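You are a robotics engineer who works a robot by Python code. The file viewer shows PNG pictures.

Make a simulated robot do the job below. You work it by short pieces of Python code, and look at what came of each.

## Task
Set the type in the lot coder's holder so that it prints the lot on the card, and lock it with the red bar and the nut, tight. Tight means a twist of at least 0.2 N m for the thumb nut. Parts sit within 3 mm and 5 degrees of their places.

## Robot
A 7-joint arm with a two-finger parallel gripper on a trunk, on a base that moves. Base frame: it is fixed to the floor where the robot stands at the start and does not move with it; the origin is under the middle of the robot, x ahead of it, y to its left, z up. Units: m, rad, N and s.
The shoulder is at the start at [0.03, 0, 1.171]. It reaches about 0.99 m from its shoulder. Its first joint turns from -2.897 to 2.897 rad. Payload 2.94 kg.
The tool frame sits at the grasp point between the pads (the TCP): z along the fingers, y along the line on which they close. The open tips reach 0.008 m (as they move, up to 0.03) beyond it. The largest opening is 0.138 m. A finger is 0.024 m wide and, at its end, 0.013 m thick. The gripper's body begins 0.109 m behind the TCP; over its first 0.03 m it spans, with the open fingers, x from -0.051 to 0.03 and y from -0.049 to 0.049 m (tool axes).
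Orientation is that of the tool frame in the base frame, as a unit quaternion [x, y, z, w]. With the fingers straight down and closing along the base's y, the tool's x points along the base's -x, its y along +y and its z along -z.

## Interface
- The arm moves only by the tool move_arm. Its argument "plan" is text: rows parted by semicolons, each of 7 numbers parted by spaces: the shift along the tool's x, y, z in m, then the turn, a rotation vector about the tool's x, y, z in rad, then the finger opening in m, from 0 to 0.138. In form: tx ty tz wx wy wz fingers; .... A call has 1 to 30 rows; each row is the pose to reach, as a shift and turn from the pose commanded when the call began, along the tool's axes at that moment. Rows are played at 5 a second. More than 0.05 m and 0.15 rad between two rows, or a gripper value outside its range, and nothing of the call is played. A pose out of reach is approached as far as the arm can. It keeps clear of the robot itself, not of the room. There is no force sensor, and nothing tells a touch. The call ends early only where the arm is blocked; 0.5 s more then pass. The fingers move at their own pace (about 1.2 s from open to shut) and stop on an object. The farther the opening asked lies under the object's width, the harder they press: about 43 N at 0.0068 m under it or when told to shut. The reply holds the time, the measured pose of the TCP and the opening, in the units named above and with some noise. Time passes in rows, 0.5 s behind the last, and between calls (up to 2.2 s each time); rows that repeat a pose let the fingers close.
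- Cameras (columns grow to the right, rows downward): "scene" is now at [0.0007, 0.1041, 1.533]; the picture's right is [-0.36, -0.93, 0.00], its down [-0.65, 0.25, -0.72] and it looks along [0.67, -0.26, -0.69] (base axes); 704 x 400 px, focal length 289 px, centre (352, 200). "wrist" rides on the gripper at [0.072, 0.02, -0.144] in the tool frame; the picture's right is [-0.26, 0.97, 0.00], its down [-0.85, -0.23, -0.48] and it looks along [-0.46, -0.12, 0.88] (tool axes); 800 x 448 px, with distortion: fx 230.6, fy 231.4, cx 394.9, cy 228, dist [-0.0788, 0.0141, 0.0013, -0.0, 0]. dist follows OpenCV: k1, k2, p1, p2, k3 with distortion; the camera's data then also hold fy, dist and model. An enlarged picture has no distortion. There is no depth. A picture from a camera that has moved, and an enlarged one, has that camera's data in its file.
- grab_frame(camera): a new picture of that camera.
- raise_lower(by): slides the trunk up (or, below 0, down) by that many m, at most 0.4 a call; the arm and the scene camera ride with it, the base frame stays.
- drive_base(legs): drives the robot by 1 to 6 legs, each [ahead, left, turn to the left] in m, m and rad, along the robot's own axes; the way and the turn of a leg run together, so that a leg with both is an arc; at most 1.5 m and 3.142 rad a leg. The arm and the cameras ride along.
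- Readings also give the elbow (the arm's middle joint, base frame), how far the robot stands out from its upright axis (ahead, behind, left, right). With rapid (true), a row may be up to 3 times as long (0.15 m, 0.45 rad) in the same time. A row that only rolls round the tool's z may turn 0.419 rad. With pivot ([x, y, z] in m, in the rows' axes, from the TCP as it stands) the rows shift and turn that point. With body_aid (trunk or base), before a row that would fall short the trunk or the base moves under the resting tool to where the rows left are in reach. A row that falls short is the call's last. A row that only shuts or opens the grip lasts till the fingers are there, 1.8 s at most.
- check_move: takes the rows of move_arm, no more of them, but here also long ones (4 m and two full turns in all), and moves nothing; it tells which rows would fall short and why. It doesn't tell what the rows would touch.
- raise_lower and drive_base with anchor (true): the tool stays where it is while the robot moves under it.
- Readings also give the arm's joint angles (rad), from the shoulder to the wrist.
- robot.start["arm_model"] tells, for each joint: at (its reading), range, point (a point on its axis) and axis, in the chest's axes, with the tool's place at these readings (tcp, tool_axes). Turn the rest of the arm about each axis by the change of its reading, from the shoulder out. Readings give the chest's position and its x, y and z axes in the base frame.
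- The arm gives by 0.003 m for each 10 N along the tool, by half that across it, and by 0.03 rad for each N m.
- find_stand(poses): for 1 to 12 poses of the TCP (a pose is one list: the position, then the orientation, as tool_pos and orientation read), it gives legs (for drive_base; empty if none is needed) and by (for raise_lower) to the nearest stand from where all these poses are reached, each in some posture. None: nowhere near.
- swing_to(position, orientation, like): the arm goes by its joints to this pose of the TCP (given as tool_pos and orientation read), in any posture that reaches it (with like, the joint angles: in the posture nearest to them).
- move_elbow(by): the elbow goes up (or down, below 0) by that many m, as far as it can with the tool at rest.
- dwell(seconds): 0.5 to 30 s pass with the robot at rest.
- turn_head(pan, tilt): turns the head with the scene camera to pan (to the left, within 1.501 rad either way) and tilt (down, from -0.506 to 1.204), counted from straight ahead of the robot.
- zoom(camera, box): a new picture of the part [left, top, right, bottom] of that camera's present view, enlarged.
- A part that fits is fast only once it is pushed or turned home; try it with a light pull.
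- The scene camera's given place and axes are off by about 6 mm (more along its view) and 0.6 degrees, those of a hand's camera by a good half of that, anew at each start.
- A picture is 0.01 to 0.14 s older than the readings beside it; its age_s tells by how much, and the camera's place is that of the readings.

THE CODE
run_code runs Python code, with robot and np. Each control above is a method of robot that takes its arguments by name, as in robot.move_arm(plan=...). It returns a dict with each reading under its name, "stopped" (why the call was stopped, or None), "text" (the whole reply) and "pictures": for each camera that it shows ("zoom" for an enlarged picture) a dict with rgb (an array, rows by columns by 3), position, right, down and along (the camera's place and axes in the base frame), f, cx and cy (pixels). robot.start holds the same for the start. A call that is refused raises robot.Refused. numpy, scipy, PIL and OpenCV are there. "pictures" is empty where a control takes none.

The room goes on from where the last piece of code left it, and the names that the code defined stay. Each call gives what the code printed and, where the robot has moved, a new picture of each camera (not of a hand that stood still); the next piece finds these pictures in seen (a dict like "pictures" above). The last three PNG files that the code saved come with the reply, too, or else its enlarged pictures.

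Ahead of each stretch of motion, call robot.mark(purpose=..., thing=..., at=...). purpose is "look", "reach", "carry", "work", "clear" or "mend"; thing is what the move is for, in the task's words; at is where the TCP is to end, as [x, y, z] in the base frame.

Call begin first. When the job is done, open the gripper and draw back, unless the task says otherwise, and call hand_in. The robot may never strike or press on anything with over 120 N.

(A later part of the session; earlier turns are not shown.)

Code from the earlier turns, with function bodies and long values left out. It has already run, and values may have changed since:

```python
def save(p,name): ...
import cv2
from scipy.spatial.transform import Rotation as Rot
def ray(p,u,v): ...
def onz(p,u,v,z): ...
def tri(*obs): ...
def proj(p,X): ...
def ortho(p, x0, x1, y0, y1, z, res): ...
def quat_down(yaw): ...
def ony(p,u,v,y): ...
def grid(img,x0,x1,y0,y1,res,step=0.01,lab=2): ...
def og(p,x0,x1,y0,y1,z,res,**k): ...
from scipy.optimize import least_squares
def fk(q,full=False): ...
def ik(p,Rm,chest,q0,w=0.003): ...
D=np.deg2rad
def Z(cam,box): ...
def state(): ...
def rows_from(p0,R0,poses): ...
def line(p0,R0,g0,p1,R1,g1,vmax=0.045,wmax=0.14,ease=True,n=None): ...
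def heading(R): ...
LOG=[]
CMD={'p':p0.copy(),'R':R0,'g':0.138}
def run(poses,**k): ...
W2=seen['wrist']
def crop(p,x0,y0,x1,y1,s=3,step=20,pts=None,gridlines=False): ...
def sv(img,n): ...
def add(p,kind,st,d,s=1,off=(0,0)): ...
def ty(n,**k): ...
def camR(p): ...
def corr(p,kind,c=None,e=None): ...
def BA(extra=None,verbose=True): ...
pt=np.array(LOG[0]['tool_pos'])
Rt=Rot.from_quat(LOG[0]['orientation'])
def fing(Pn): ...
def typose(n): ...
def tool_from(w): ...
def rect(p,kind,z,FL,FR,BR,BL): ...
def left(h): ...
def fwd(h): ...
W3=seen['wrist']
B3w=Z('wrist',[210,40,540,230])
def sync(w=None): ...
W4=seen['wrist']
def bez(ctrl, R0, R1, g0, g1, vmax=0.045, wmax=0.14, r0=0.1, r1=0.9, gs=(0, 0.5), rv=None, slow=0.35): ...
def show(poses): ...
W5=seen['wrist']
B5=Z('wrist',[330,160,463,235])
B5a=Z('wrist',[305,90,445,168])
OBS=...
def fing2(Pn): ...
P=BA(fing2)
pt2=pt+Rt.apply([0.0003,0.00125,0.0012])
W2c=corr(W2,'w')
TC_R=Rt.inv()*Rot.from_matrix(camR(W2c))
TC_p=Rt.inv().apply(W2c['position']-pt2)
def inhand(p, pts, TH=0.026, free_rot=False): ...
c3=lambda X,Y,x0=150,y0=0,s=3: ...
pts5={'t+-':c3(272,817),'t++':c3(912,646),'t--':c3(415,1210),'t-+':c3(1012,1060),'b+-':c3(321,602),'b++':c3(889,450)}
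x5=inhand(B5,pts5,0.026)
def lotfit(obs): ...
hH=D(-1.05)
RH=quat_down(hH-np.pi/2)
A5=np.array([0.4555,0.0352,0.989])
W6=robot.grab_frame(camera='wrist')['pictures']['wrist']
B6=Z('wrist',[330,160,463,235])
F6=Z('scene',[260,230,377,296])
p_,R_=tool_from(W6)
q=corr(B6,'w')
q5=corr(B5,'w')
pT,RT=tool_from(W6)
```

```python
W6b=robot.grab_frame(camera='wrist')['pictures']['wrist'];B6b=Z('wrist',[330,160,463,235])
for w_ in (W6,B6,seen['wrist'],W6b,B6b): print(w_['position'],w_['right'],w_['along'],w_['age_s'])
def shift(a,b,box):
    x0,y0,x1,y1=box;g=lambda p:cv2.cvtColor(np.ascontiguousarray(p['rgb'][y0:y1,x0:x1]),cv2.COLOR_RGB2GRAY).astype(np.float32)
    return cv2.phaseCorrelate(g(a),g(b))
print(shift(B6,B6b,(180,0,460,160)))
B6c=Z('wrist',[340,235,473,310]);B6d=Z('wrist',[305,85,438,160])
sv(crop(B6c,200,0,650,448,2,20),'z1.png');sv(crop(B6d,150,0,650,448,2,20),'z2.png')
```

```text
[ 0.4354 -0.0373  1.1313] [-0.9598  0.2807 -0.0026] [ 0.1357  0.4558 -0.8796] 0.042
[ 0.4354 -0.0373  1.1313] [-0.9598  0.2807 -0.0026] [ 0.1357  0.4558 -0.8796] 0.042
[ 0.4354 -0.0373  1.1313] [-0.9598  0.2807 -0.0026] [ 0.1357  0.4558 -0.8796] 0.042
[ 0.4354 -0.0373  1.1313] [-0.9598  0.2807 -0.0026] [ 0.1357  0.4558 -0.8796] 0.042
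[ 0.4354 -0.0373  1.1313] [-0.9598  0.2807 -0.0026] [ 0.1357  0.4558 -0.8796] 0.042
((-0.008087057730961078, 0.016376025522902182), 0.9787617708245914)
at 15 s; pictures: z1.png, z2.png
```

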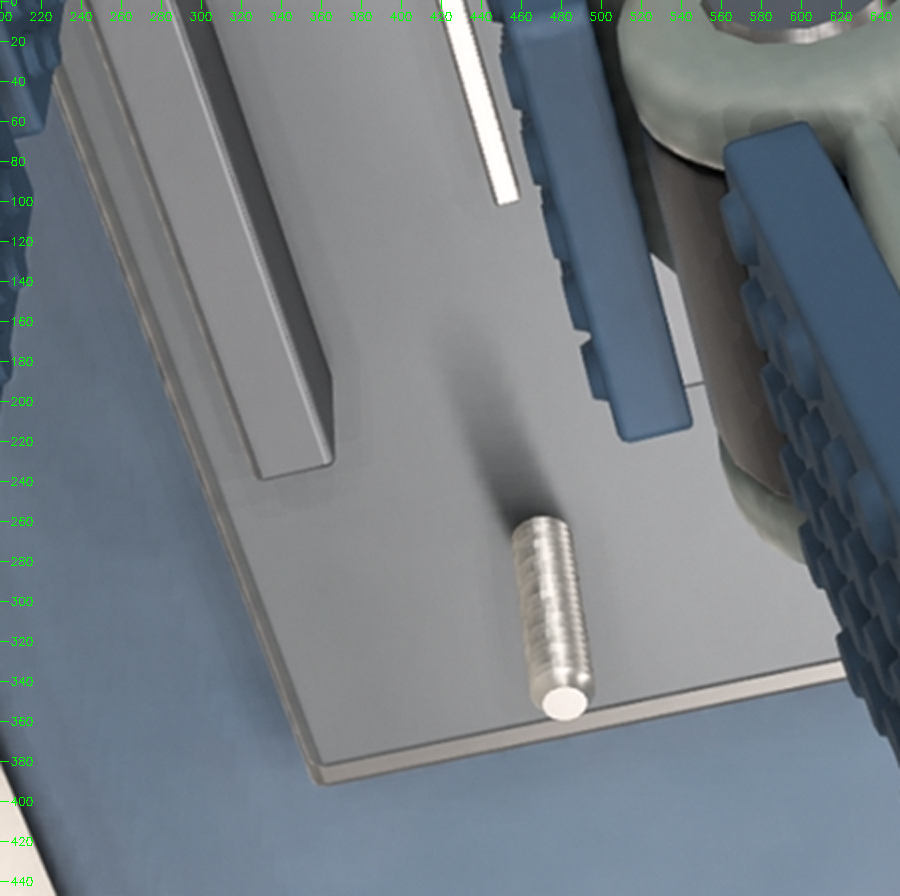

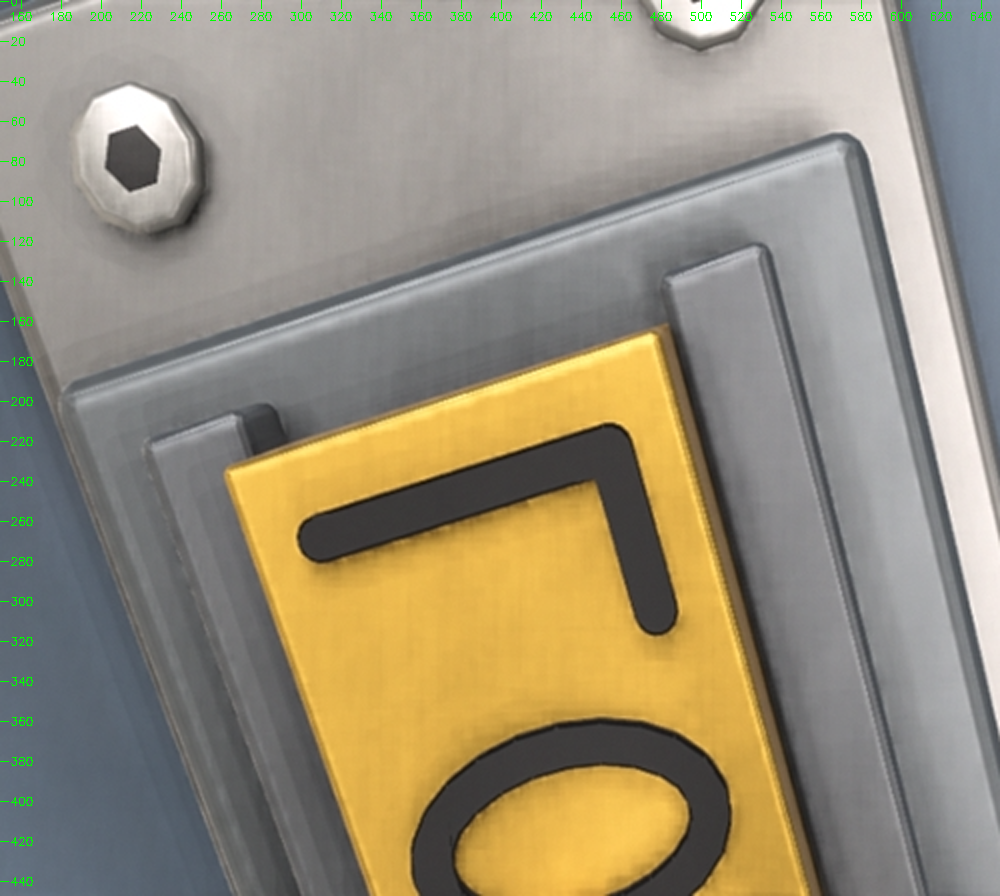

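```python
def pnp(obs,kind='w',sp=0.0012,sr=0.002,Pm=None,verbose=True):
    Pm=P if Pm is None else Pm
    def f(e):
        return np.concatenate([(proj(corr(p,kind,None,e),Pm[n] if isinstance(n,str) else n)-np.array(uv))/0.6 for p,n,uv in obs]+[e[:3]/sp,e[3:]/sr])
    s=least_squares(f,np.zeros(6),x_scale=0.001,loss='soft_l1',f_scale=2)
    if verbose: print('pnp world shift mm',camR(obs[0][0])@s.x[:3]*1000,'rot deg',np.rad2deg(camR(obs[0][0])@s.x[3:]),'res px',(s.fun[:-6]*0.6).round(1))
    return s.x
def tool_e(w,e):
    c=corr(w,'w',None,e);R=Rot.from_matrix(camR(c))*TC_R.inv();return c['position']-R.apply(TC_p),R
o6=[(B6,'LBL',c3(303,642)),(B6,'LFL',c3(908,475))]+[(B6c,n,c3(*uv,200,0,2)) for n,uv in {'stud':(565,703),'bwT':(333,462),'bwB':(331,378),'rib':(509,202)}.items()]+[(B6d,n,c3(*uv,150,0,2)) for n,uv in {'LBR':(225,468),'LFR':(659,329),'sBR':(133,159),'fwR':(763,243)}.items()]
e6=pnp(o6)
o5=[(o[0],o[3],o[4:6]) for o in OBS if o[2]=='W5'];e5=pnp(o5)
print(tool_e(W5,e5)[0],tool_e(W6,e6)[0])
pT,RT=tool_e(W6,e6);print(heading(RT),np.rad2deg((RT*RH.inv()).as_rotvec()))
for v in [(0.0099,-0.0139,0.026),(0.0099,0.0139,0.026),(-0.0099,-0.0139,0.026),(-0.0099,0.0139,0.026)]: print(pT+RT.apply(x5[:3]+v))
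q=corr(B6,'w',None,e6)
for n,uv,z in [('bw top2',c3(537,1190),0.9448),('bw top3',c3(594,1340),0.9448),('fw inner top',c3(943,520),0.9448),('rib',c3(1010,1340),0.9355)]: print(n,onz(q,*uv,z))
```

```text
pnp world shift mm [0.1936 1.0668 1.9382] rot deg [ 0.0481  0.0322 -0.1017] res px [ 0.4  0.4 -0.3 -0.2  0.  -0.2 -0.2  0.3 -0.2 -0.3 -0.   0.5 -0.2  0.4
  0.1 -0.3  0.4  0.   0.1 -0.3]
pnp world shift mm [-0.0145 -0.1474 -0.1483] rot deg [0.0275 0.0013 0.0162] res px [ 0.3  0.1  0.1  0.1 -0.1 -0.1 -0.   0.1  0.4  0.2 -0.5 -0.4  0.3 -0.4
 -0.4  0.1 -0.7  0.1  0.5  0.3]
[0.4545 0.0371 1.0016] [0.4566 0.035  0.9894]
-91.24044104362036 [ 0.0367 -0.0607 -0.1905]
[0.4708 0.0224 0.9473]
[0.443  0.023  0.9473]
[0.4712 0.0422 0.9473]
[0.4434 0.0428 0.9473]
bw top2 [0.4712 0.0568 0.9448]
bw top3 [0.4711 0.0664 0.9448]
fw inner top [0.4412 0.0278 0.9448]
rib [0.4507 0.0782 0.9355]
at 15 s; pictures: none, as the robot has not moved
```

```python
CMD['p']=pT.copy()
a=np.array([0.4555,0.035,0.989]);b=np.array([0.4555,0.035,0.9835])
r=run([(a,RH,0.018),(b,RH,0.018)])
def autopts(p,Pm,names,ref,e0=None,kind='w',hw=22,search=25):
    # find known points in picture p by matching patches of reference pictures warped through the local plane
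    out=[]
    for n in names:
        rp,ruv,re=ref[n];X=Pm[n];q=corr(p,kind,None,e0);uv=proj(q,X)
        H,Wd=p['rgb'].shape[:2]
        if not(hw+search<uv[0]<Wd-hw-search and hw+search<uv[1]<H-hw-search): continue
        qr=corr(rp,kind,None,re);off=np.array(ruv)-proj(qr,X)
        cs=np.array([[-hw,-hw],[hw,-hw],[hw,hw],[-hw,hw]],float)
        src=np.array([proj(qr,onz(q,*(uv+c),X[2]))+off-0.5 for c in cs],np.float32)
        M=cv2.getPerspectiveTransform((cs+hw).astype(np.float32),src)
        t=cv2.warpPerspective(np.ascontiguousarray(rp['rgb']),M,(2*hw+1,2*hw+1),flags=cv2.INTER_LINEAR|cv2.WARP_INVERSE_MAP)
        u0,v0=int(round(uv[0]))-hw-search,int(round(uv[1]))-hw-search
        im=np.ascontiguousarray(p['rgb'][v0:v0+2*(hw+search)+1,u0:u0+2*(hw+search)+1])
        g=lambda a:(lambda b:cv2.magnitude(cv2.Sobel(b,cv2.CV_32F,1,0),cv2.Sobel(b,cv2.CV_32F,0,1))**0.5)(cv2.GaussianBlur(a.astype(np.float32).mean(2),(0,0),1.0))
        m=cv2.matchTemplate(g(im),g(t),cv2.TM_CCOEFF_NORMED);j,i=np.unravel_index(m.argmax(),m.shape)
        if m.max()<0.6 or i in(0,m.shape[1]-1) or j in(0,m.shape[0]-1): continue
        sub=lambda a,b,c:0.5*(a-c)/(a-2*b+c)
        out.append((p,n,(u0+hw+i+sub(*m[j,i-1:i+2])+0.5,v0+hw+j+sub(*m[j-1:j+2,i])+0.5)))
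    return out
REF={n:(p,uv,e6) for p,n,uv in o6}
def zoom_at(w,X,cam='wrist',half=(66.5,37.5)):
    u,v=proj(corr(w,cam[0]),X);H,Wd=w['rgb'].shape[:2]
    u=np.clip(u,half[0],Wd-half[0]);v=np.clip(v,half[1],H-half[1])
    return Z(cam,[u-half[0],v-half[1],u+half[0],v+half[1]])
def locate(names=('LBR','LFR','sBR','fwR','stud','bwT','bwB','rib')):
    w=robot.grab_frame(camera='wrist')['pictures']['wrist']
    za=zoom_at(w,(P['LBR']+P['fwR']+P['sBR'])/3);zb_=zoom_at(w,(P['stud']+P['rib'])/2)
    o=autopts(za,P,[n for n in names if n in('LBR','LFR','sBR','fwR')],REF)+autopts(zb_,P,[n for n in names if n in('stud','bwT','bwB','rib')],REF)
    print([x[1] for x in o]);e=pnp(o);pT,RT=tool_e(w,e)
    print('TRUE tool',pT,'head %.2f'%heading(RT),'vs cmd mm',(pT-CMD['p'])*1000,np.rad2deg((RT*CMD['R'].inv()).as_rotvec()))
    return w,e,pT,RT
w,e,pT,RT=locate()
B7=Z('wrist',[330,160,463,235]);F7=Z('scene',[260,230,377,296])
sv(crop(B7,150,100,600,448,2,20),'z1.png');sv(crop(F7,150,60,450,260,3,20),'z2.png')
```

```text
t 15.8 stopped None pos [0.457, 0.033, 0.9829] open 0.0281 head -91.13
  err mm [ 1.5 -2.  -0.6] rot err deg [ 0.0788 -0.2438 -0.0845] q [0.122, 0.485, 0.925, 2.124, -0.555, 0.791, -0.401] chest [0.1106, -0.2068, 1.1713]
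['LBR', 'LFR', 'sBR', 'fwR', 'stud', 'bwT', 'bwB', 'rib']
pnp world shift mm [-1.2478  1.2309  1.2941] rot deg [ 0.0409  0.1275 -0.139 ] res px [-0.2  0.9  0.  -0.3  0.5 -0.   0.  -0.5  0.2  0.1  0.   0.5 -0.4 -1.6
 -0.2  0.5]
TRUE tool [0.4567 0.0343 0.9846] head -91.24 vs cmd mm [ 1.1902 -0.7007  1.1333] [ 0.037  -0.0564 -0.1899]
at 16 s; pictures: scene, wrist, z1.png, z2.png
```

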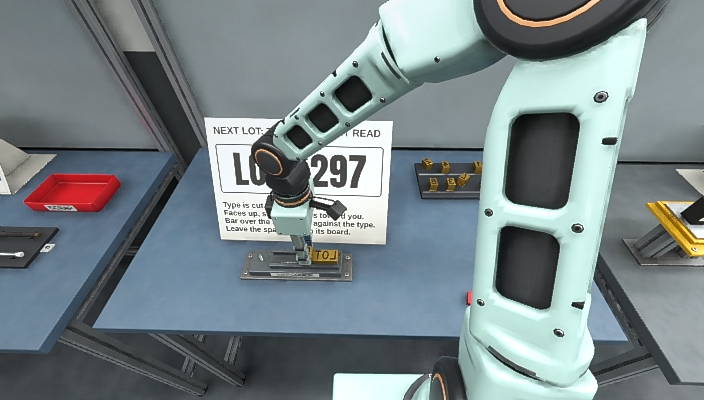

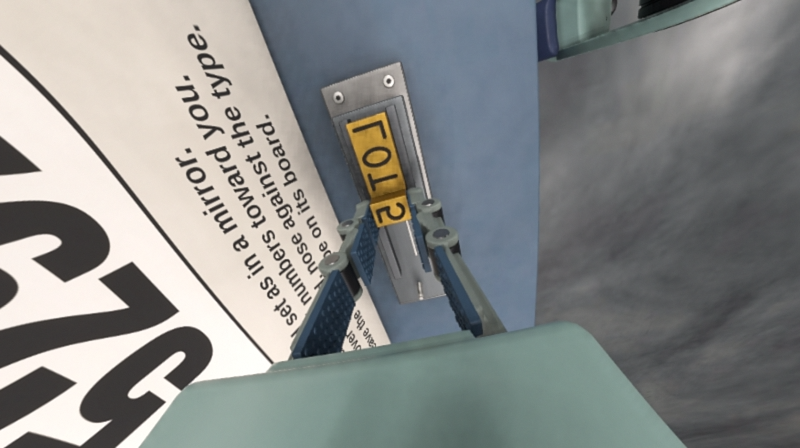

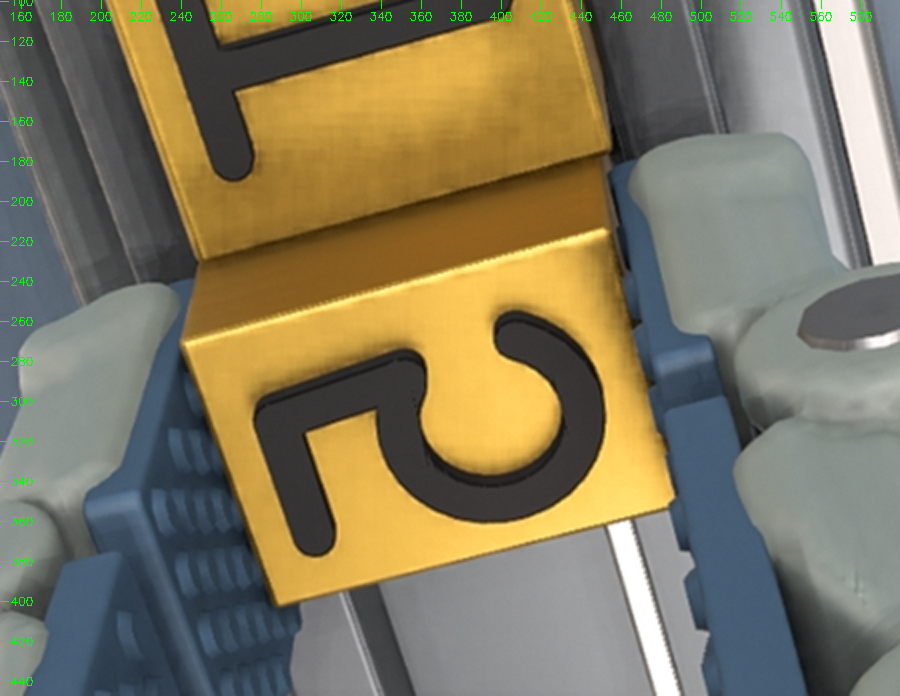

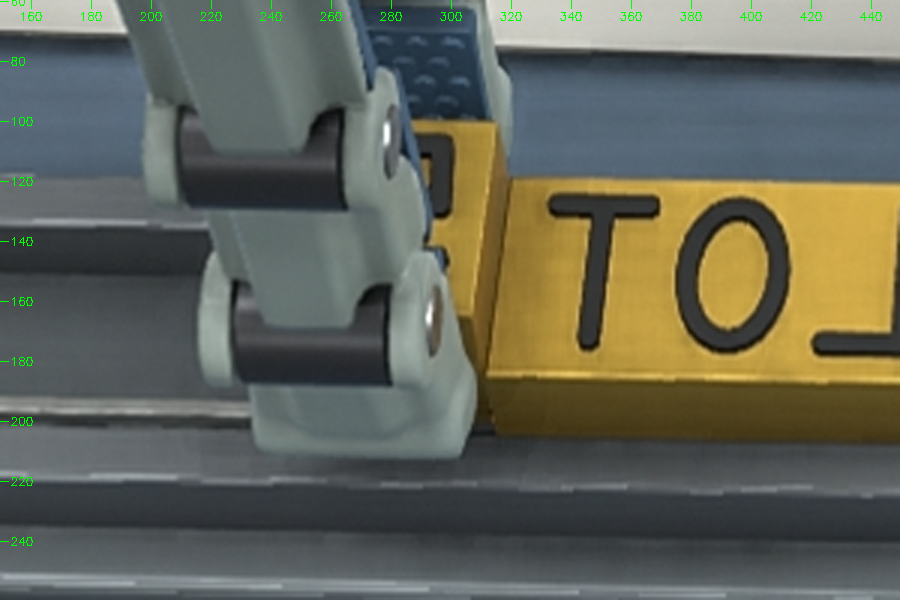

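```python
poses=[(np.array([0.4551,0.0352,0.979]),RH,0.018),(np.array([0.4549,0.0352,0.9738]),RH,0.018),(np.array([0.4549,0.0325,0.9735]),RH,0.018)]
r=run(poses)
w,e,pT,RT=locate()
B7=Z('wrist',[330,160,463,235]);F7=Z('scene',[260,230,377,296])
sv(crop(B7,150,100,600,448,2,20),'z1.png');sv(crop(F7,150,60,450,260,3,20),'z2.png')
```

```text
t 16.6 stopped None pos [0.4573, 0.0332, 0.9731] open 0.0281 head -90.97
  err mm [ 2.4  0.7 -0.4] rot err deg [ 0.1621 -0.0015  0.0775] q [0.106, 0.506, 0.902, 2.131, -0.578, 0.766, -0.387] chest [0.1103, -0.2065, 1.1712]
['LBR', 'LFR', 'sBR', 'fwR', 'stud', 'bwT', 'bwB', 'rib']
pnp world shift mm [0.9089 1.1621 2.1923] rot deg [ 0.0275  0.0826 -0.0646] res px [-0.3  0.8  0.1 -0.4  0.5  0.  -0.  -0.4  0.2  0.1 -0.3  0.3 -0.3 -1.7
  0.2  0.9]
TRUE tool [0.4564 0.0342 0.9746] head -91.11 vs cmd mm [1.4856 1.6789 1.0598] [ 0.1159  0.1418 -0.0582]
at 17 s; pictures: scene, wrist, z1.png, z2.png
```

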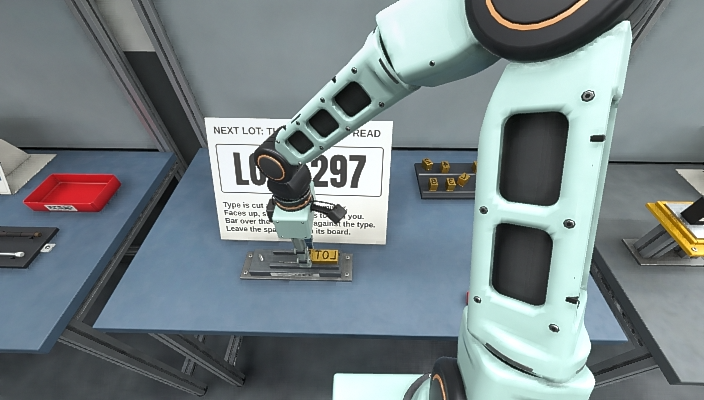

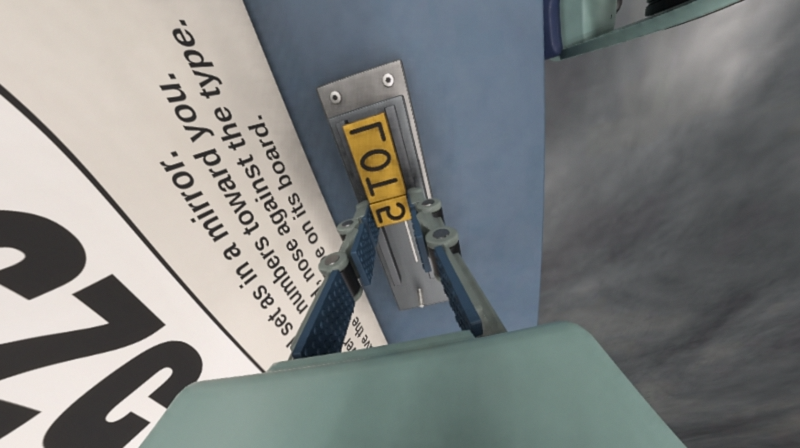

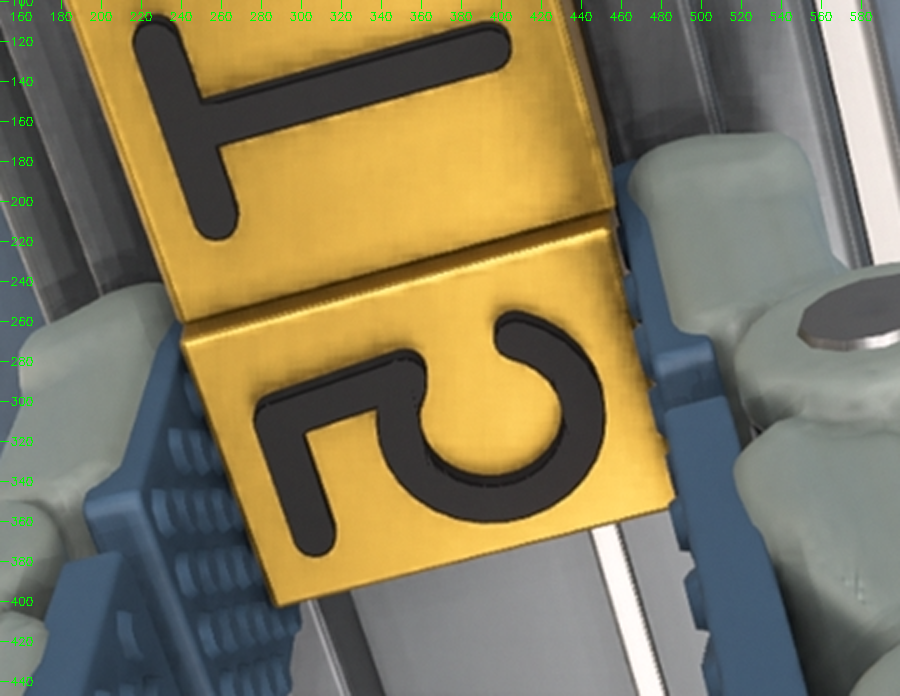

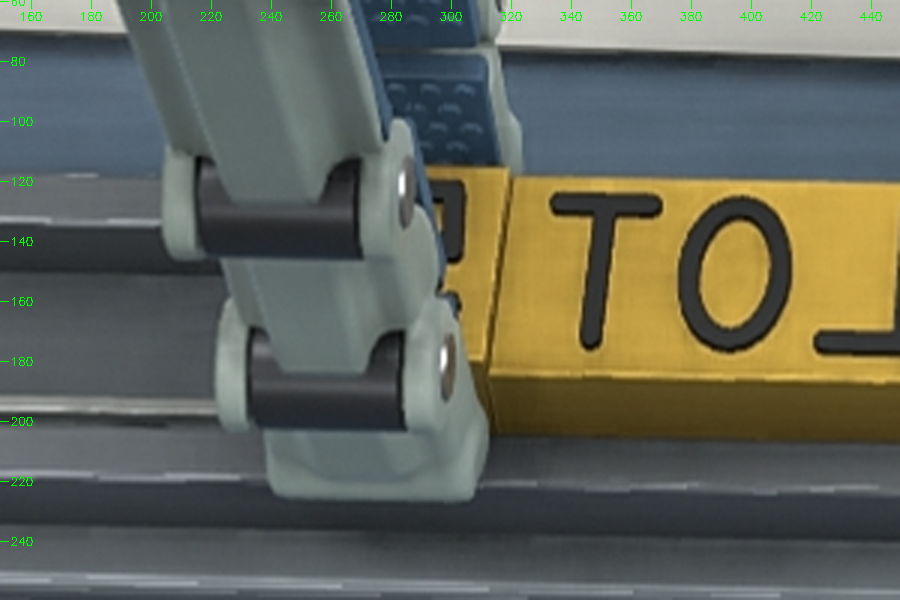

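```python
e3=pnp([(o[0],o[3],o[4:6]) for o in OBS if o[2]=='W3' and o[3][0].isdigit()],verbose=True)
q3=corr(B3w,'w',None,e3)
TY={}
for n,c in {'6':dict(FL=(196,251),FR=(74,268),BR=(156,460),BL=(268,444)),'0':dict(FL=(509,210),FR=(383,228),BR=(442,425),BL=(557,410)),'3':dict(FL=(1169,123),FR=(1033,142),BR=(1041,352),BL=(1165,336)),'8':dict(FL=(1517,76),FR=(1377,96),BR=(1357,313),BL=(1484,297)),'7':dict(FL=(743,449),FR=(833,527),BL=(849,305),BR=(941,395)),'9':dict(FL=(426,752),FR=(322,722),BR=(311,843),BL=(409,872)),'2':dict(FL=(1409,663),FR=(1311,711),BR=(1350,826),BL=(1446,785)),'1':dict(FR=(524,696),FL=(625,684),BL=(657,820),BR=(563,829))}.items():
    cc=np.array([onz(q3,c[k][0]/2,c[k][1]/2,0.9396) for k in('FL','FR','BR','BL')]);up=(cc[2]+cc[3]-cc[0]-cc[1])/2;lf=(cc[0]+cc[3]-cc[1]-cc[2])/2
    h=np.angle(complex(up[0],up[1])+complex(lf[1],-lf[0]));TY[n]=(cc.mean(0),h);print(n,cc.mean(0),np.rad2deg(h),np.linalg.norm(up),np.linalg.norm(lf))
def match_ortho(q,qr,X,hw=0.008,search=0.006,res=0.00015):
    g=lambda a:a.astype(np.float32)[...,0]
    n=int(hw/res);m=int(search/res)
    t=ortho(qr,X[0]-n*res-res/2,X[0]+n*res,X[1]-n*res-res/2,X[1]+n*res,X[2],res)
    k=n+m;im=ortho(q,X[0]-k*res-res/2,X[0]+k*res,X[1]-k*res-res/2,X[1]+k*res,X[2],res)
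    mm=cv2.matchTemplate(g(im),g(t),cv2.TM_CCOEFF_NORMED);j,i=np.unravel_index(mm.argmax(),mm.shape)
    if i in(0,mm.shape[1]-1) or j in(0,mm.shape[0]-1): return None,0
    sub=lambda a,b,c:0.5*(a-c)/(a-2*b+c)
    return X+np.array([(m-j-sub(*mm[j-1:j+2,i]))*res,(m-i-sub(*mm[j,i-1:i+2]))*res,0]),mm.max()
def locate_board(names):
    w=robot.grab_frame(camera='wrist')['pictures']['wrist'];o=[]
    for n in names:
        X=TY[n][0]+[0,0,0.0007];u,v=proj(corr(w,'w'),X)
        if not(25<u<775 and 25<v<330): continue
        z=zoom_at(w,X);q=corr(z,'w');Xa,sc=match_ortho(q,q3,X)
        print(n,round(sc,2),None if Xa is None else ((Xa-X)*1000).round(1),end=' | ')
        if sc>0.8: o.append((z,X,proj(q,Xa)))
    print();e=pnp(o);pT,RT=tool_e(w,e)
    print('TRUE tool',pT,'head %.2f'%heading(RT),'vs cmd mm',(pT-CMD['p'])*1000,np.rad2deg((RT*CMD['R'].inv()).as_rotvec()))
    return w,e,pT,RT
CMD['p']=CMD['p']+[0.0010,-0.0004,0.0008]
a=CMD['p']+[0,0.0005,-0.0015]
robot.mark(purpose="carry",thing="type 5",at=list(a))
r=run([(a,RH,0.018),(a,RH,0.04)])
c2,h2=TY['2'];G2=c2+0.004*left(h2);R2=quat_down(h2-np.pi/2);H2=np.array([G2[0],G2[1],0.982])
robot.mark(purpose="reach",thing="type 2",at=list(H2))
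poses=bez([a,a+[0,0,0.07],[0.47,-0.16,1.045],[0.62,-0.29,1.045],H2+[0,0,0.05],H2],RH,R2,0.04,0.04)
show(poses)
r=run(poses)
w,e,pT,RT=locate_board('2198307')
```

```text
pnp world shift mm [ 0.1763 -0.0625 -0.1476] rot deg [ 0.     -0.0185 -0.0271] res px [-0.3  0.3  0.2  0.3  0.4 -0.  -0.2  0.1 -0.3  0.5  0.3  0.   0.1 -0.1
  0.1 -0.1 -0.  -0.1  0.3 -0.1  0.5  0.   0.1  0.1 -0.1 -0.   0.1  0.
  0.2  0.2  0.1  0.1  0.1 -0.3 -0.2  0.  -0.1  0.1 -0.1 -0.4 -0.6  0.2
 -0.1 -0.1 -0.4 -0.2  0.1  0.1  0.   0.1 -0.1 -0.4 -0.   0.  -0.1 -0.2
 -0.2 -0.3 -0.2 -0.1  0.  -0.1  0.   0.1]
6 [ 0.7096 -0.5002  0.9396] 0.3848544861719482 0.027608415783078454 0.01987732241184516
0 [ 0.7095 -0.4505  0.9396] 0.3548491393807695 0.027586723115204683 0.019771144878906917
3 [ 0.709  -0.3508  0.9396] 0.4809488683255474 0.0275351251539893 0.019922007537344282
8 [ 0.7087 -0.3008  0.9396] 0.5675116394951065 0.027557601768535084 0.01975166556085599
7 [ 0.7297 -0.3942  0.9396] 133.02770542084622 0.027735996049704236 0.019442659382001858
9 [ 0.7877 -0.497   0.9396] -25.514716010049135 0.027749358663698633 0.019545034244302772
2 [ 0.7974 -0.2977  0.9396] 22.471121669640645 0.027589424623918654 0.019037969582870903
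1 [ 0.7841 -0.4501  0.9396] 0.10640746991344732 0.02805990217250233 0.01946092072991095
t 17.4 stopped None pos [0.4582, 0.0345, 0.9729] open 0.0398 head -90.97
  err mm [2.3 1.9 0.1] rot err deg [-0.0818 -0.0803  0.0775] q [0.103, 0.506, 0.899, 2.128, -0.581, 0.77, -0.387] chest [0.1104, -0.2067, 1.1712]
[0.4561 0.0305 0.9919] -91.0 0.040
[0.457  0.0175 1.0174] -91.0 0.040
[ 0.4596 -0.0178  1.038 ] -90.2 0.040
[ 0.4628 -0.0612  1.0439] -88.5 0.040
[ 0.4694 -0.1047  1.0443] -86.4 0.040
[ 0.484  -0.1461  1.0447] -84.2 0.040
[ 0.5066 -0.1838  1.0449] -81.7 0.040
[ 0.5358 -0.2166  1.045 ] -79.3 0.040
[ 0.5698 -0.2445  1.0448] -76.8 0.040
[ 0.6075 -0.2671  1.0439] -74.3 0.040
[ 0.6484 -0.283   1.0422] -72.1 0.040
[ 0.6916 -0.2911  1.0397] -70.1 0.040
[ 0.7353 -0.2926  1.035 ] -68.4 0.040
[ 0.7737 -0.2935  1.0213] -67.5 0.040
[ 0.7923 -0.2939  1.0004] -67.5 0.040
[ 0.7959 -0.294   0.982 ] -67.5 0.040
t 21.1 stopped None pos [0.7988, -0.2925, 0.9855] open 0.0398 head -67.41
  err mm [2.8874 1.4633 3.5   ] rot err deg [-0.3179 -0.0631  0.117 ] q [0.449, 1.119, 0.813, 0.909, -0.738, 1.349, -1.787] chest [0.1108, -0.2071, 1.172]
2 0.96 [ 1.2 -1.8  0. ] | 8 0.95 [ 0.9 -1.9  0. ] | 3 0.94 [ 1.  -1.9  0. ] | 7 0.94 [ 1.2 -2.   0. ] | 
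pnp world shift mm [-1.2587  1.8514 -0.312 ] rot deg [ 0.0082 -0.0116 -0.0773] res px [ 0.3  0.2 -0.4  0.3 -0.4 -0.3  0.5 -0.1]
TRUE tool [ 0.7969 -0.2939  0.9851] head -67.57 vs cmd mm [0.9831 0.0276 3.0722] [-0.1453 -0.0379 -0.0373]
at 21 s; pictures: scene, wrist, 090_zoom.png, 091_zoom.png, 092_zoom.png
```

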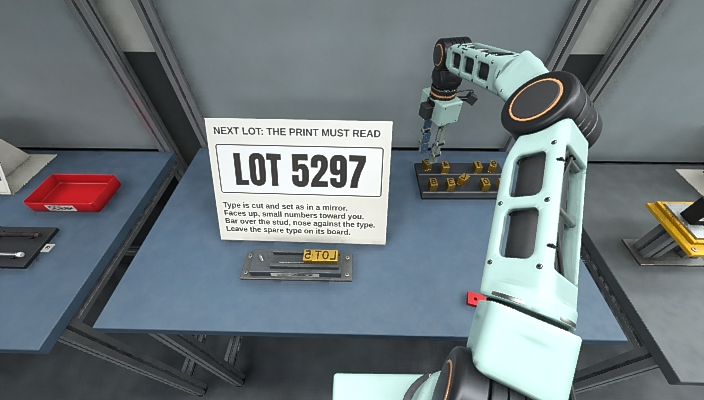

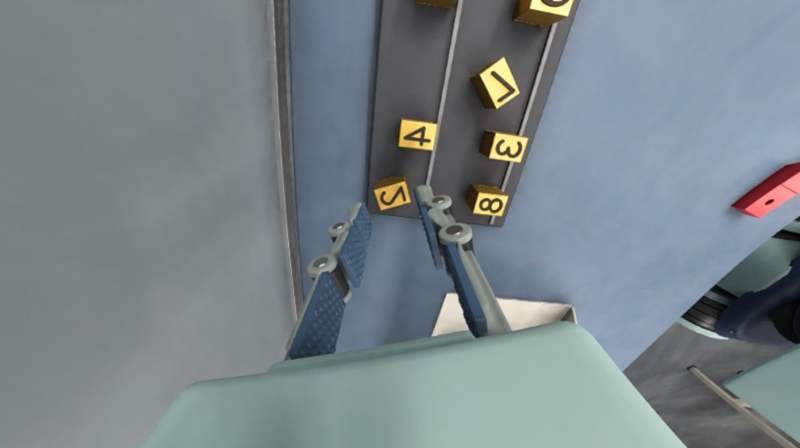

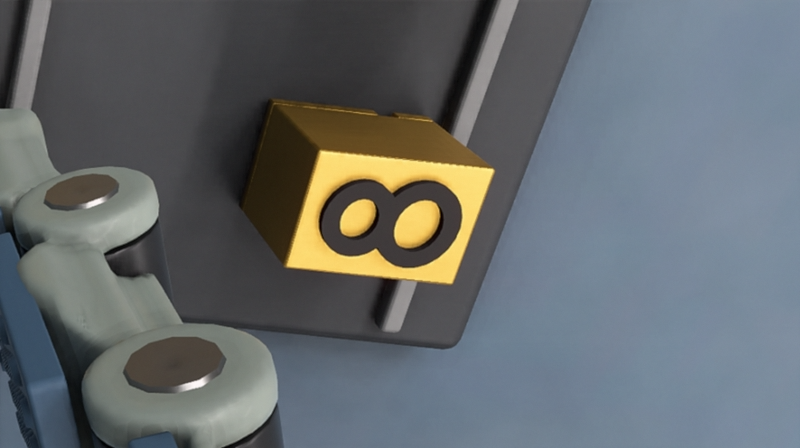

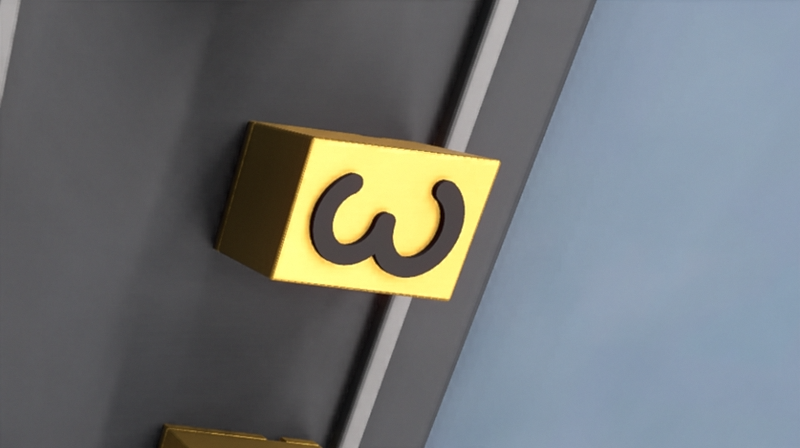

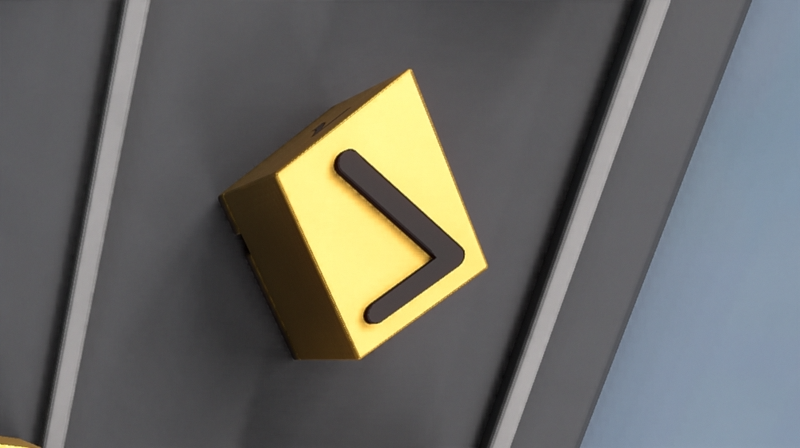

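```python
Fa=Z('scene',[238,230,355,296])
CMD['p']=pT.copy()
G2[2]=0.9565
robot.mark(purpose="reach",thing="type 2",at=list(G2))
r=run(line(CMD['p'],R2,0.04,G2,R2,0.04,n=3)+[(G2,R2,0.018)])
w,e,pT,RT=locate_board('837')
B8=Z('wrist',[330,160,463,235])
sv(crop(B8,150,100,600,448,3,20),'z1.png');sv(crop(Fa,100,80,650,300,2,20),'z2.png')
```

```text
t 22.7 stopped None pos [0.7972, -0.2934, 0.9562] open 0.0281 head -67.41
  err mm [ 1.2874  0.5633 -0.3   ] rot err deg [-0.2863 -0.2221  0.117 ] q [0.452, 1.143, 0.796, 0.946, -0.747, 1.292, -1.772] chest [0.1108, -0.2072, 1.172]
8 0.93 [ 1.3 -0.9  0. ] | 3 0.92 [ 1.4 -1.   0. ] | 7 0.92 [ 1.7 -0.9  0. ] | 
pnp world shift mm [-1.4451  0.7799  0.0056] rot deg [-0.0462  0.0207 -0.1817] res px [-0.1  0.  -0.4 -0.   0.5  0.1]
TRUE tool [ 0.7959 -0.2933  0.9565] head -67.68 vs cmd mm [0.029  0.6602 0.0263] [-0.1893 -0.0724 -0.1499]
at 23 s; pictures: scene, wrist, z1.png, z2.png
```

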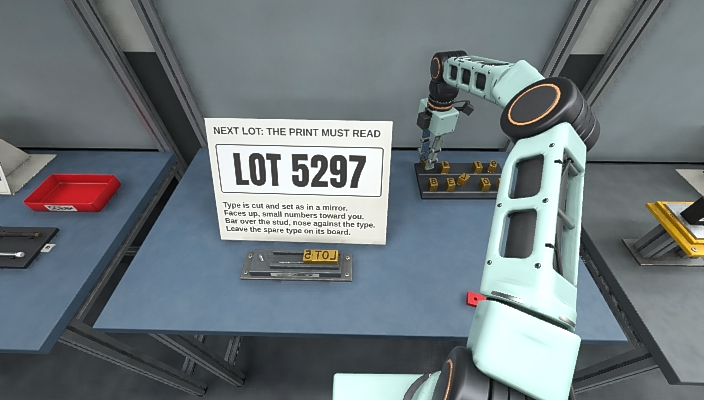

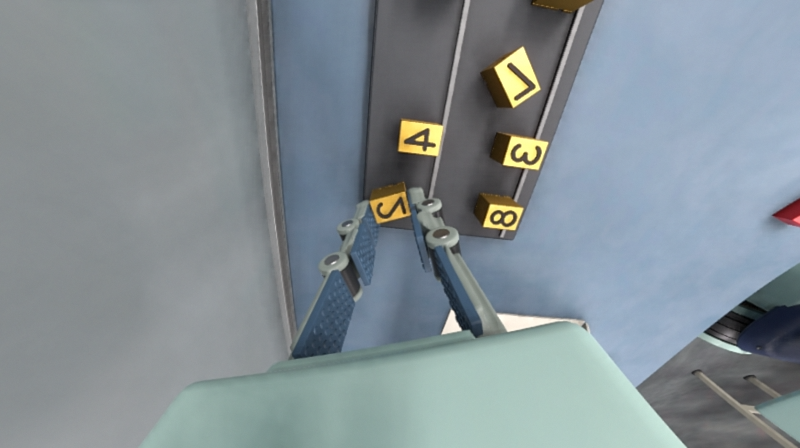

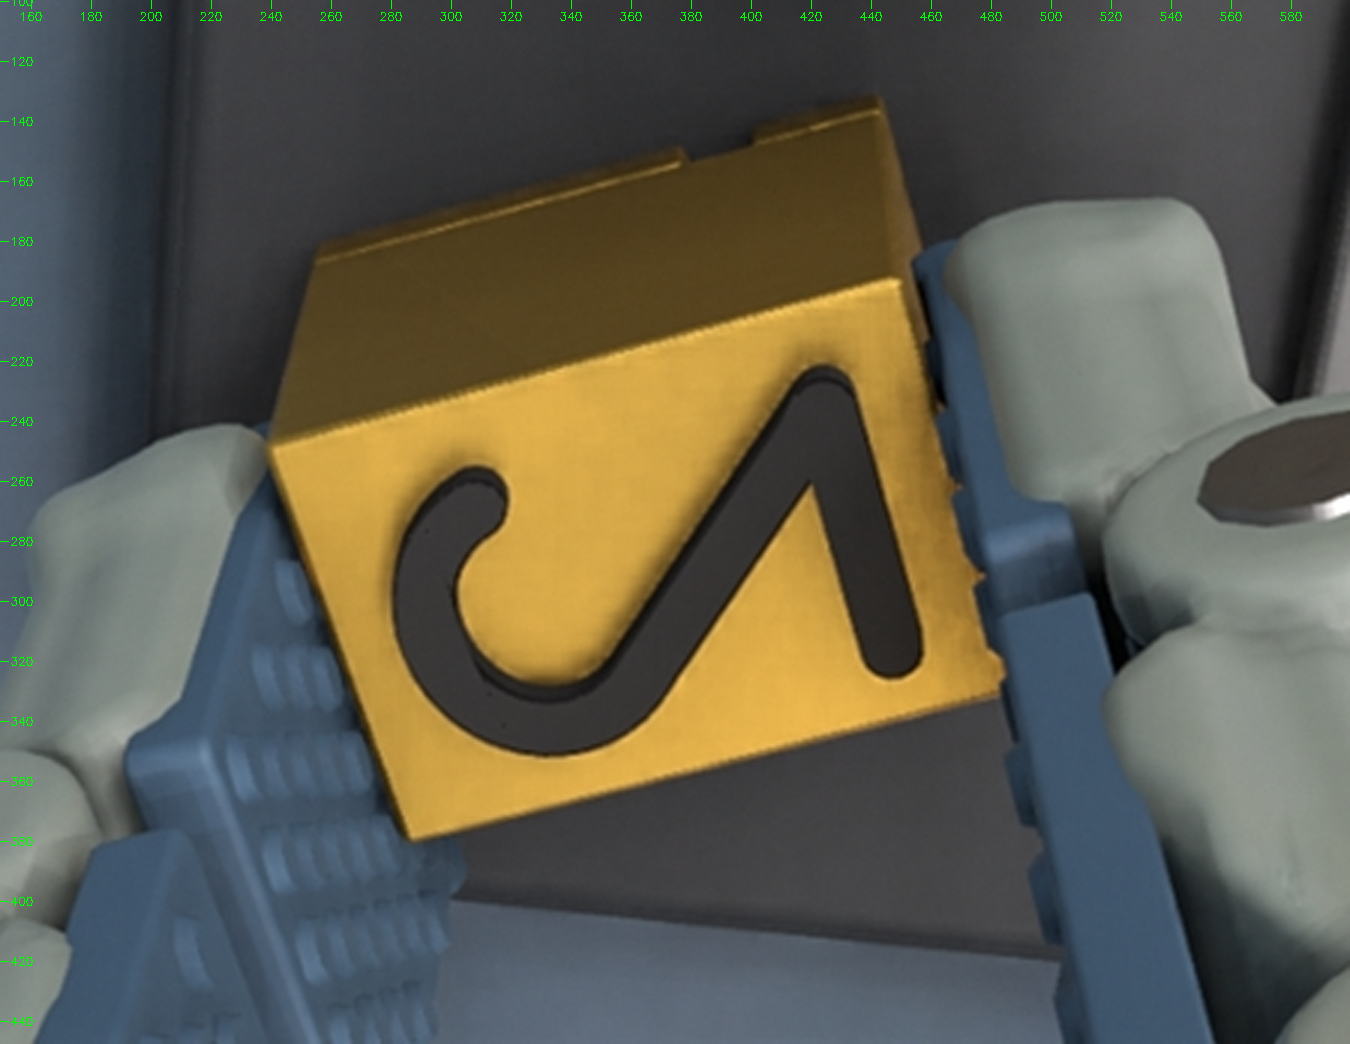

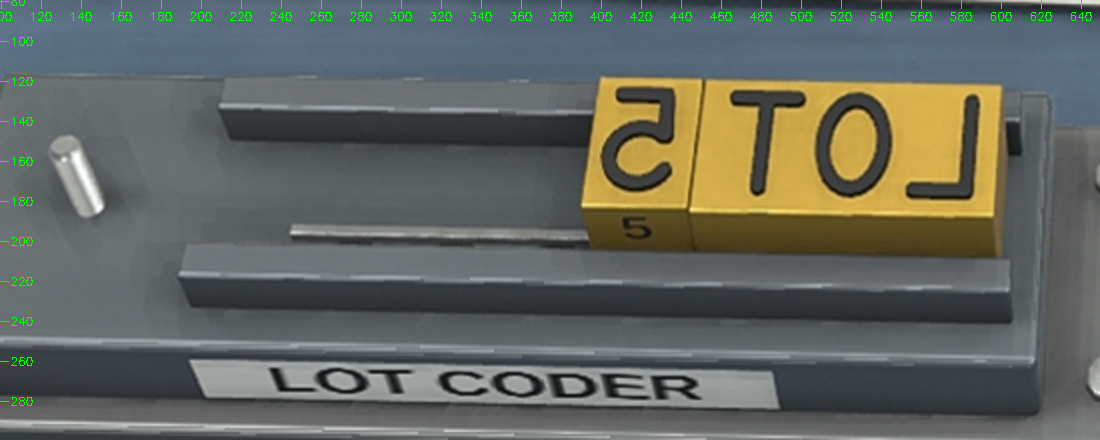

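```python
def held(z,e,w,ztop,pts):
    q=corr(z,'w',None,e);pT,RT=tool_e(w,e)
    c={n:RT.inv().apply(onz(q,*uv,ztop)-pT) for n,uv in pts.items()}
    print({n:(v*1000).round(2) for n,v in c.items()});return c
c=held(B8,e,w,0.9396,{'t+-':c3(268,446,150,100),'t++':c3(901,279,150,100),'t--':c3(410,841,150,100)})
face2=(c['t+-']+c['t++'])/2;print(face2)   # top middle of the face that goes toward LOT, tool frame
LOTC=np.array([0.4559,0.0205,0.9588])      # left top middle of LOT
def slot_tcp(k,face,R,gap=0.0,dz=0.0):
    return LOTC+left(hH)*(0.02*k+gap)+[0,0,dz]-R.apply(face)
H=slot_tcp(1,face2,RH,gap=0.003,dz=0.022);print(H,slot_tcp(1,face2,RH))
CMD['p']=pT.copy();p=pT.copy()
# the last hover came out about 1 mm back and 2 mm left of its aim
Hc=H+[-0.0005,0,0]
poses=bez([p,p+[0,0,0.08],[0.58,-0.29,1.05],[0.455,-0.15,1.05],Hc+[0,0.002,0.05],Hc],R2,RH,0.018,0.018,r0=0.1,r1=0.8)
show(poses)
robot.mark(purpose="carry",thing="type 2",at=list(slot_tcp(1,face2,RH)))
r=run(poses)
w,e,pT,RT=locate()
B9=Z('wrist',[330,160,463,235])
sv(crop(B9,150,0,600,448,2,20),'z1.png')
```

```text
{'t+-': array([ 15.02, -13.72,  16.98]), 't++': array([14.95, 13.84, 16.98]), 't--': array([ -4.44, -13.62,  16.91])}
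[0.015  0.0001 0.017 ]
[0.4567 0.0585 0.9978] [0.4566 0.0555 0.9758]
[ 0.7942 -0.2933  0.9758] -67.5 0.018
[ 0.7833 -0.2931  1.0027] -67.5 0.018
[ 0.7515 -0.2926  1.029 ] -68.3 0.018
[ 0.7092 -0.292   1.0411] -70.1 0.018
[ 0.6652 -0.2905  1.0446] -72.3 0.018
[ 0.6217 -0.2831  1.047 ] -74.7 0.018
[ 0.5803 -0.2679  1.0487] -77.3 0.018
[ 0.5431 -0.2443  1.0498] -80.0 0.018
[ 0.5117 -0.2133  1.05  ] -82.7 0.018
[ 0.4868 -0.1769  1.0499] -85.2 0.018
[ 0.4692 -0.1365  1.0497] -87.5 0.018
[ 0.459  -0.0935  1.0494] -89.5 0.018
[ 0.4556 -0.0495  1.0489] -91.0 0.018
[ 0.4558 -0.0054  1.0463] -91.0 0.018
[0.456  0.0342 1.0353] -91.0 0.018
[0.4561 0.0548 1.0162] -91.0 0.018
[0.4562 0.0585 0.9978] -91.0 0.018
t 26.6 stopped None pos [0.4546, 0.0558, 0.9915] open 0.0281 head -90.97
  err mm [-1.5524 -2.6799 -6.2794] rot err deg [-0.165  -0.3227  0.0775] q [0.087, 0.511, 0.962, 2.075, -0.579, 0.843, -0.342] chest [0.111, -0.2074, 1.1719]
['LBR', 'LFR', 'sBR', 'fwR', 'stud', 'bwT', 'bwB', 'rib']
pnp world shift mm [ 1.1769 -0.0061  1.0973] rot deg [ 0.025   0.1337 -0.0444] res px [-0.4  0.8 -0.3  0.   0.7 -0.   0.3 -1.1 -0.5 -1.2 -0.6 -0.   1.   2.2
  0.   0.1]
TRUE tool [0.4548 0.0572 0.9937] head -91.02 vs cmd mm [-1.3873 -1.2824 -4.0877] [-0.1414 -0.2663  0.0327]
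at 27 s; pictures: scene, wrist, z1.png
```

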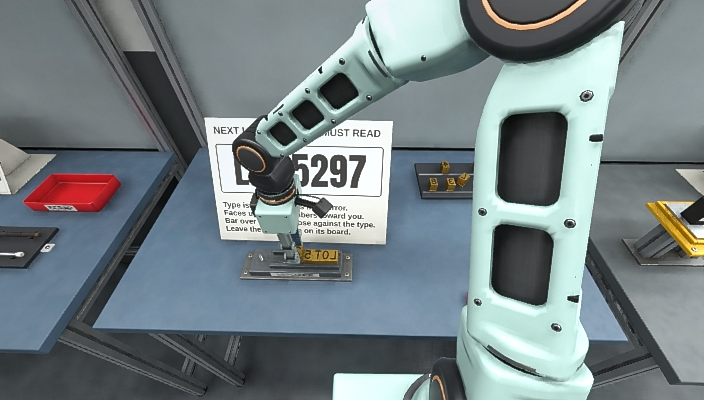

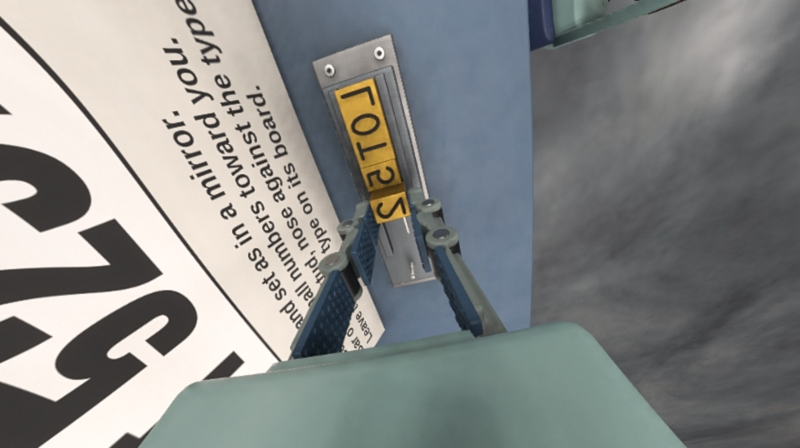

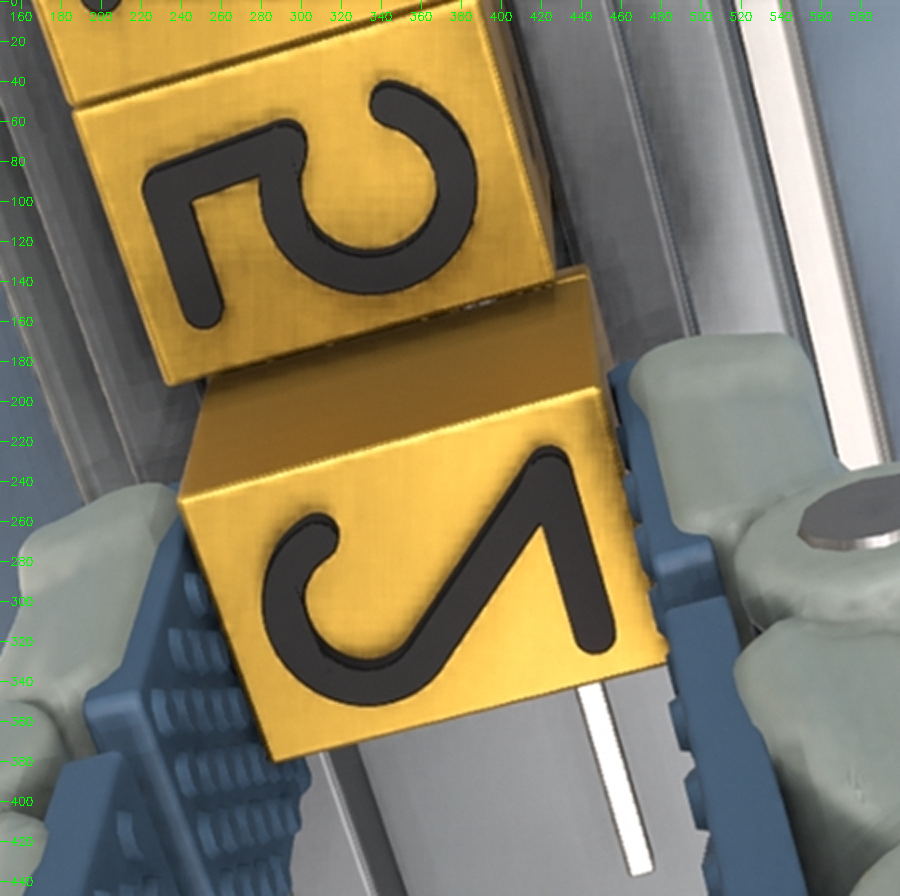

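```python
q=corr(B9,'w',None,e);print('5 left face',onz(q,*c3(166,387,150,0,2),0.9588),onz(q,*c3(555,280,150,0,2),0.9588))
CMD['p']=pT.copy()
a=np.array([0.4565,0.0575,0.9895])
r=run([(a+[0,0,0.002],RH,0.018),(a,RH,0.018)])
w,e,pT,RT=locate()
def foot(pT,RT,face,side=1):
    o=[pT+RT.apply(face+[dx,dy,0.026]) for dx in(0,-0.0198*side) for dy in(-0.0139,0.0139)]
    for v in o:
        d=v-LOTC;print('foot: across %.2f along %.2f above wall %.2f'%(d@fwd(hH)*1000,d@left(hH)*1000,(v[2]-0.9448)*1000))
foot(pT,RT,face2)
B9=Z('wrist',[330,160,463,235])
sv(crop(B9,150,0,600,448,2,20),'z1.png')
```

```text
5 left face [0.4705 0.0402 0.9588] [0.4427 0.0406 0.9588]
t 27.0 stopped None pos [0.4574, 0.0573, 0.9882] open 0.0281 head -90.97
  err mm [ 0.9 -0.2 -1.3] rot err deg [-0.2453 -0.2409  0.0775] q [0.08, 0.522, 0.953, 2.068, -0.586, 0.843, -0.34] chest [0.1114, -0.2074, 1.1719]
['LBR', 'LFR', 'sBR', 'fwR', 'stud', 'bwT', 'bwB', 'rib']
pnp world shift mm [-0.028   0.4564  0.9412] rot deg [ 0.0404  0.073  -0.1447] res px [-0.4  1.3  0.4 -0.2  0.5  0.2  0.  -1.6 -0.2 -1.1 -0.5  0.   0.2  1.6
 -0.2  0.1]
TRUE tool [0.4573 0.0577 0.9911] head -90.98 vs cmd mm [0.7963 0.1668 1.6049] [-0.223  -0.1808  0.0735]
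foot: across 14.72 along 22.05 above wall 3.43
foot: across -13.08 along 22.02 above wall 3.34
foot: across 14.69 along 41.85 above wall 3.35
foot: across -13.11 along 41.82 above wall 3.26
at 27 s; pictures: scene, wrist, z1.png
```

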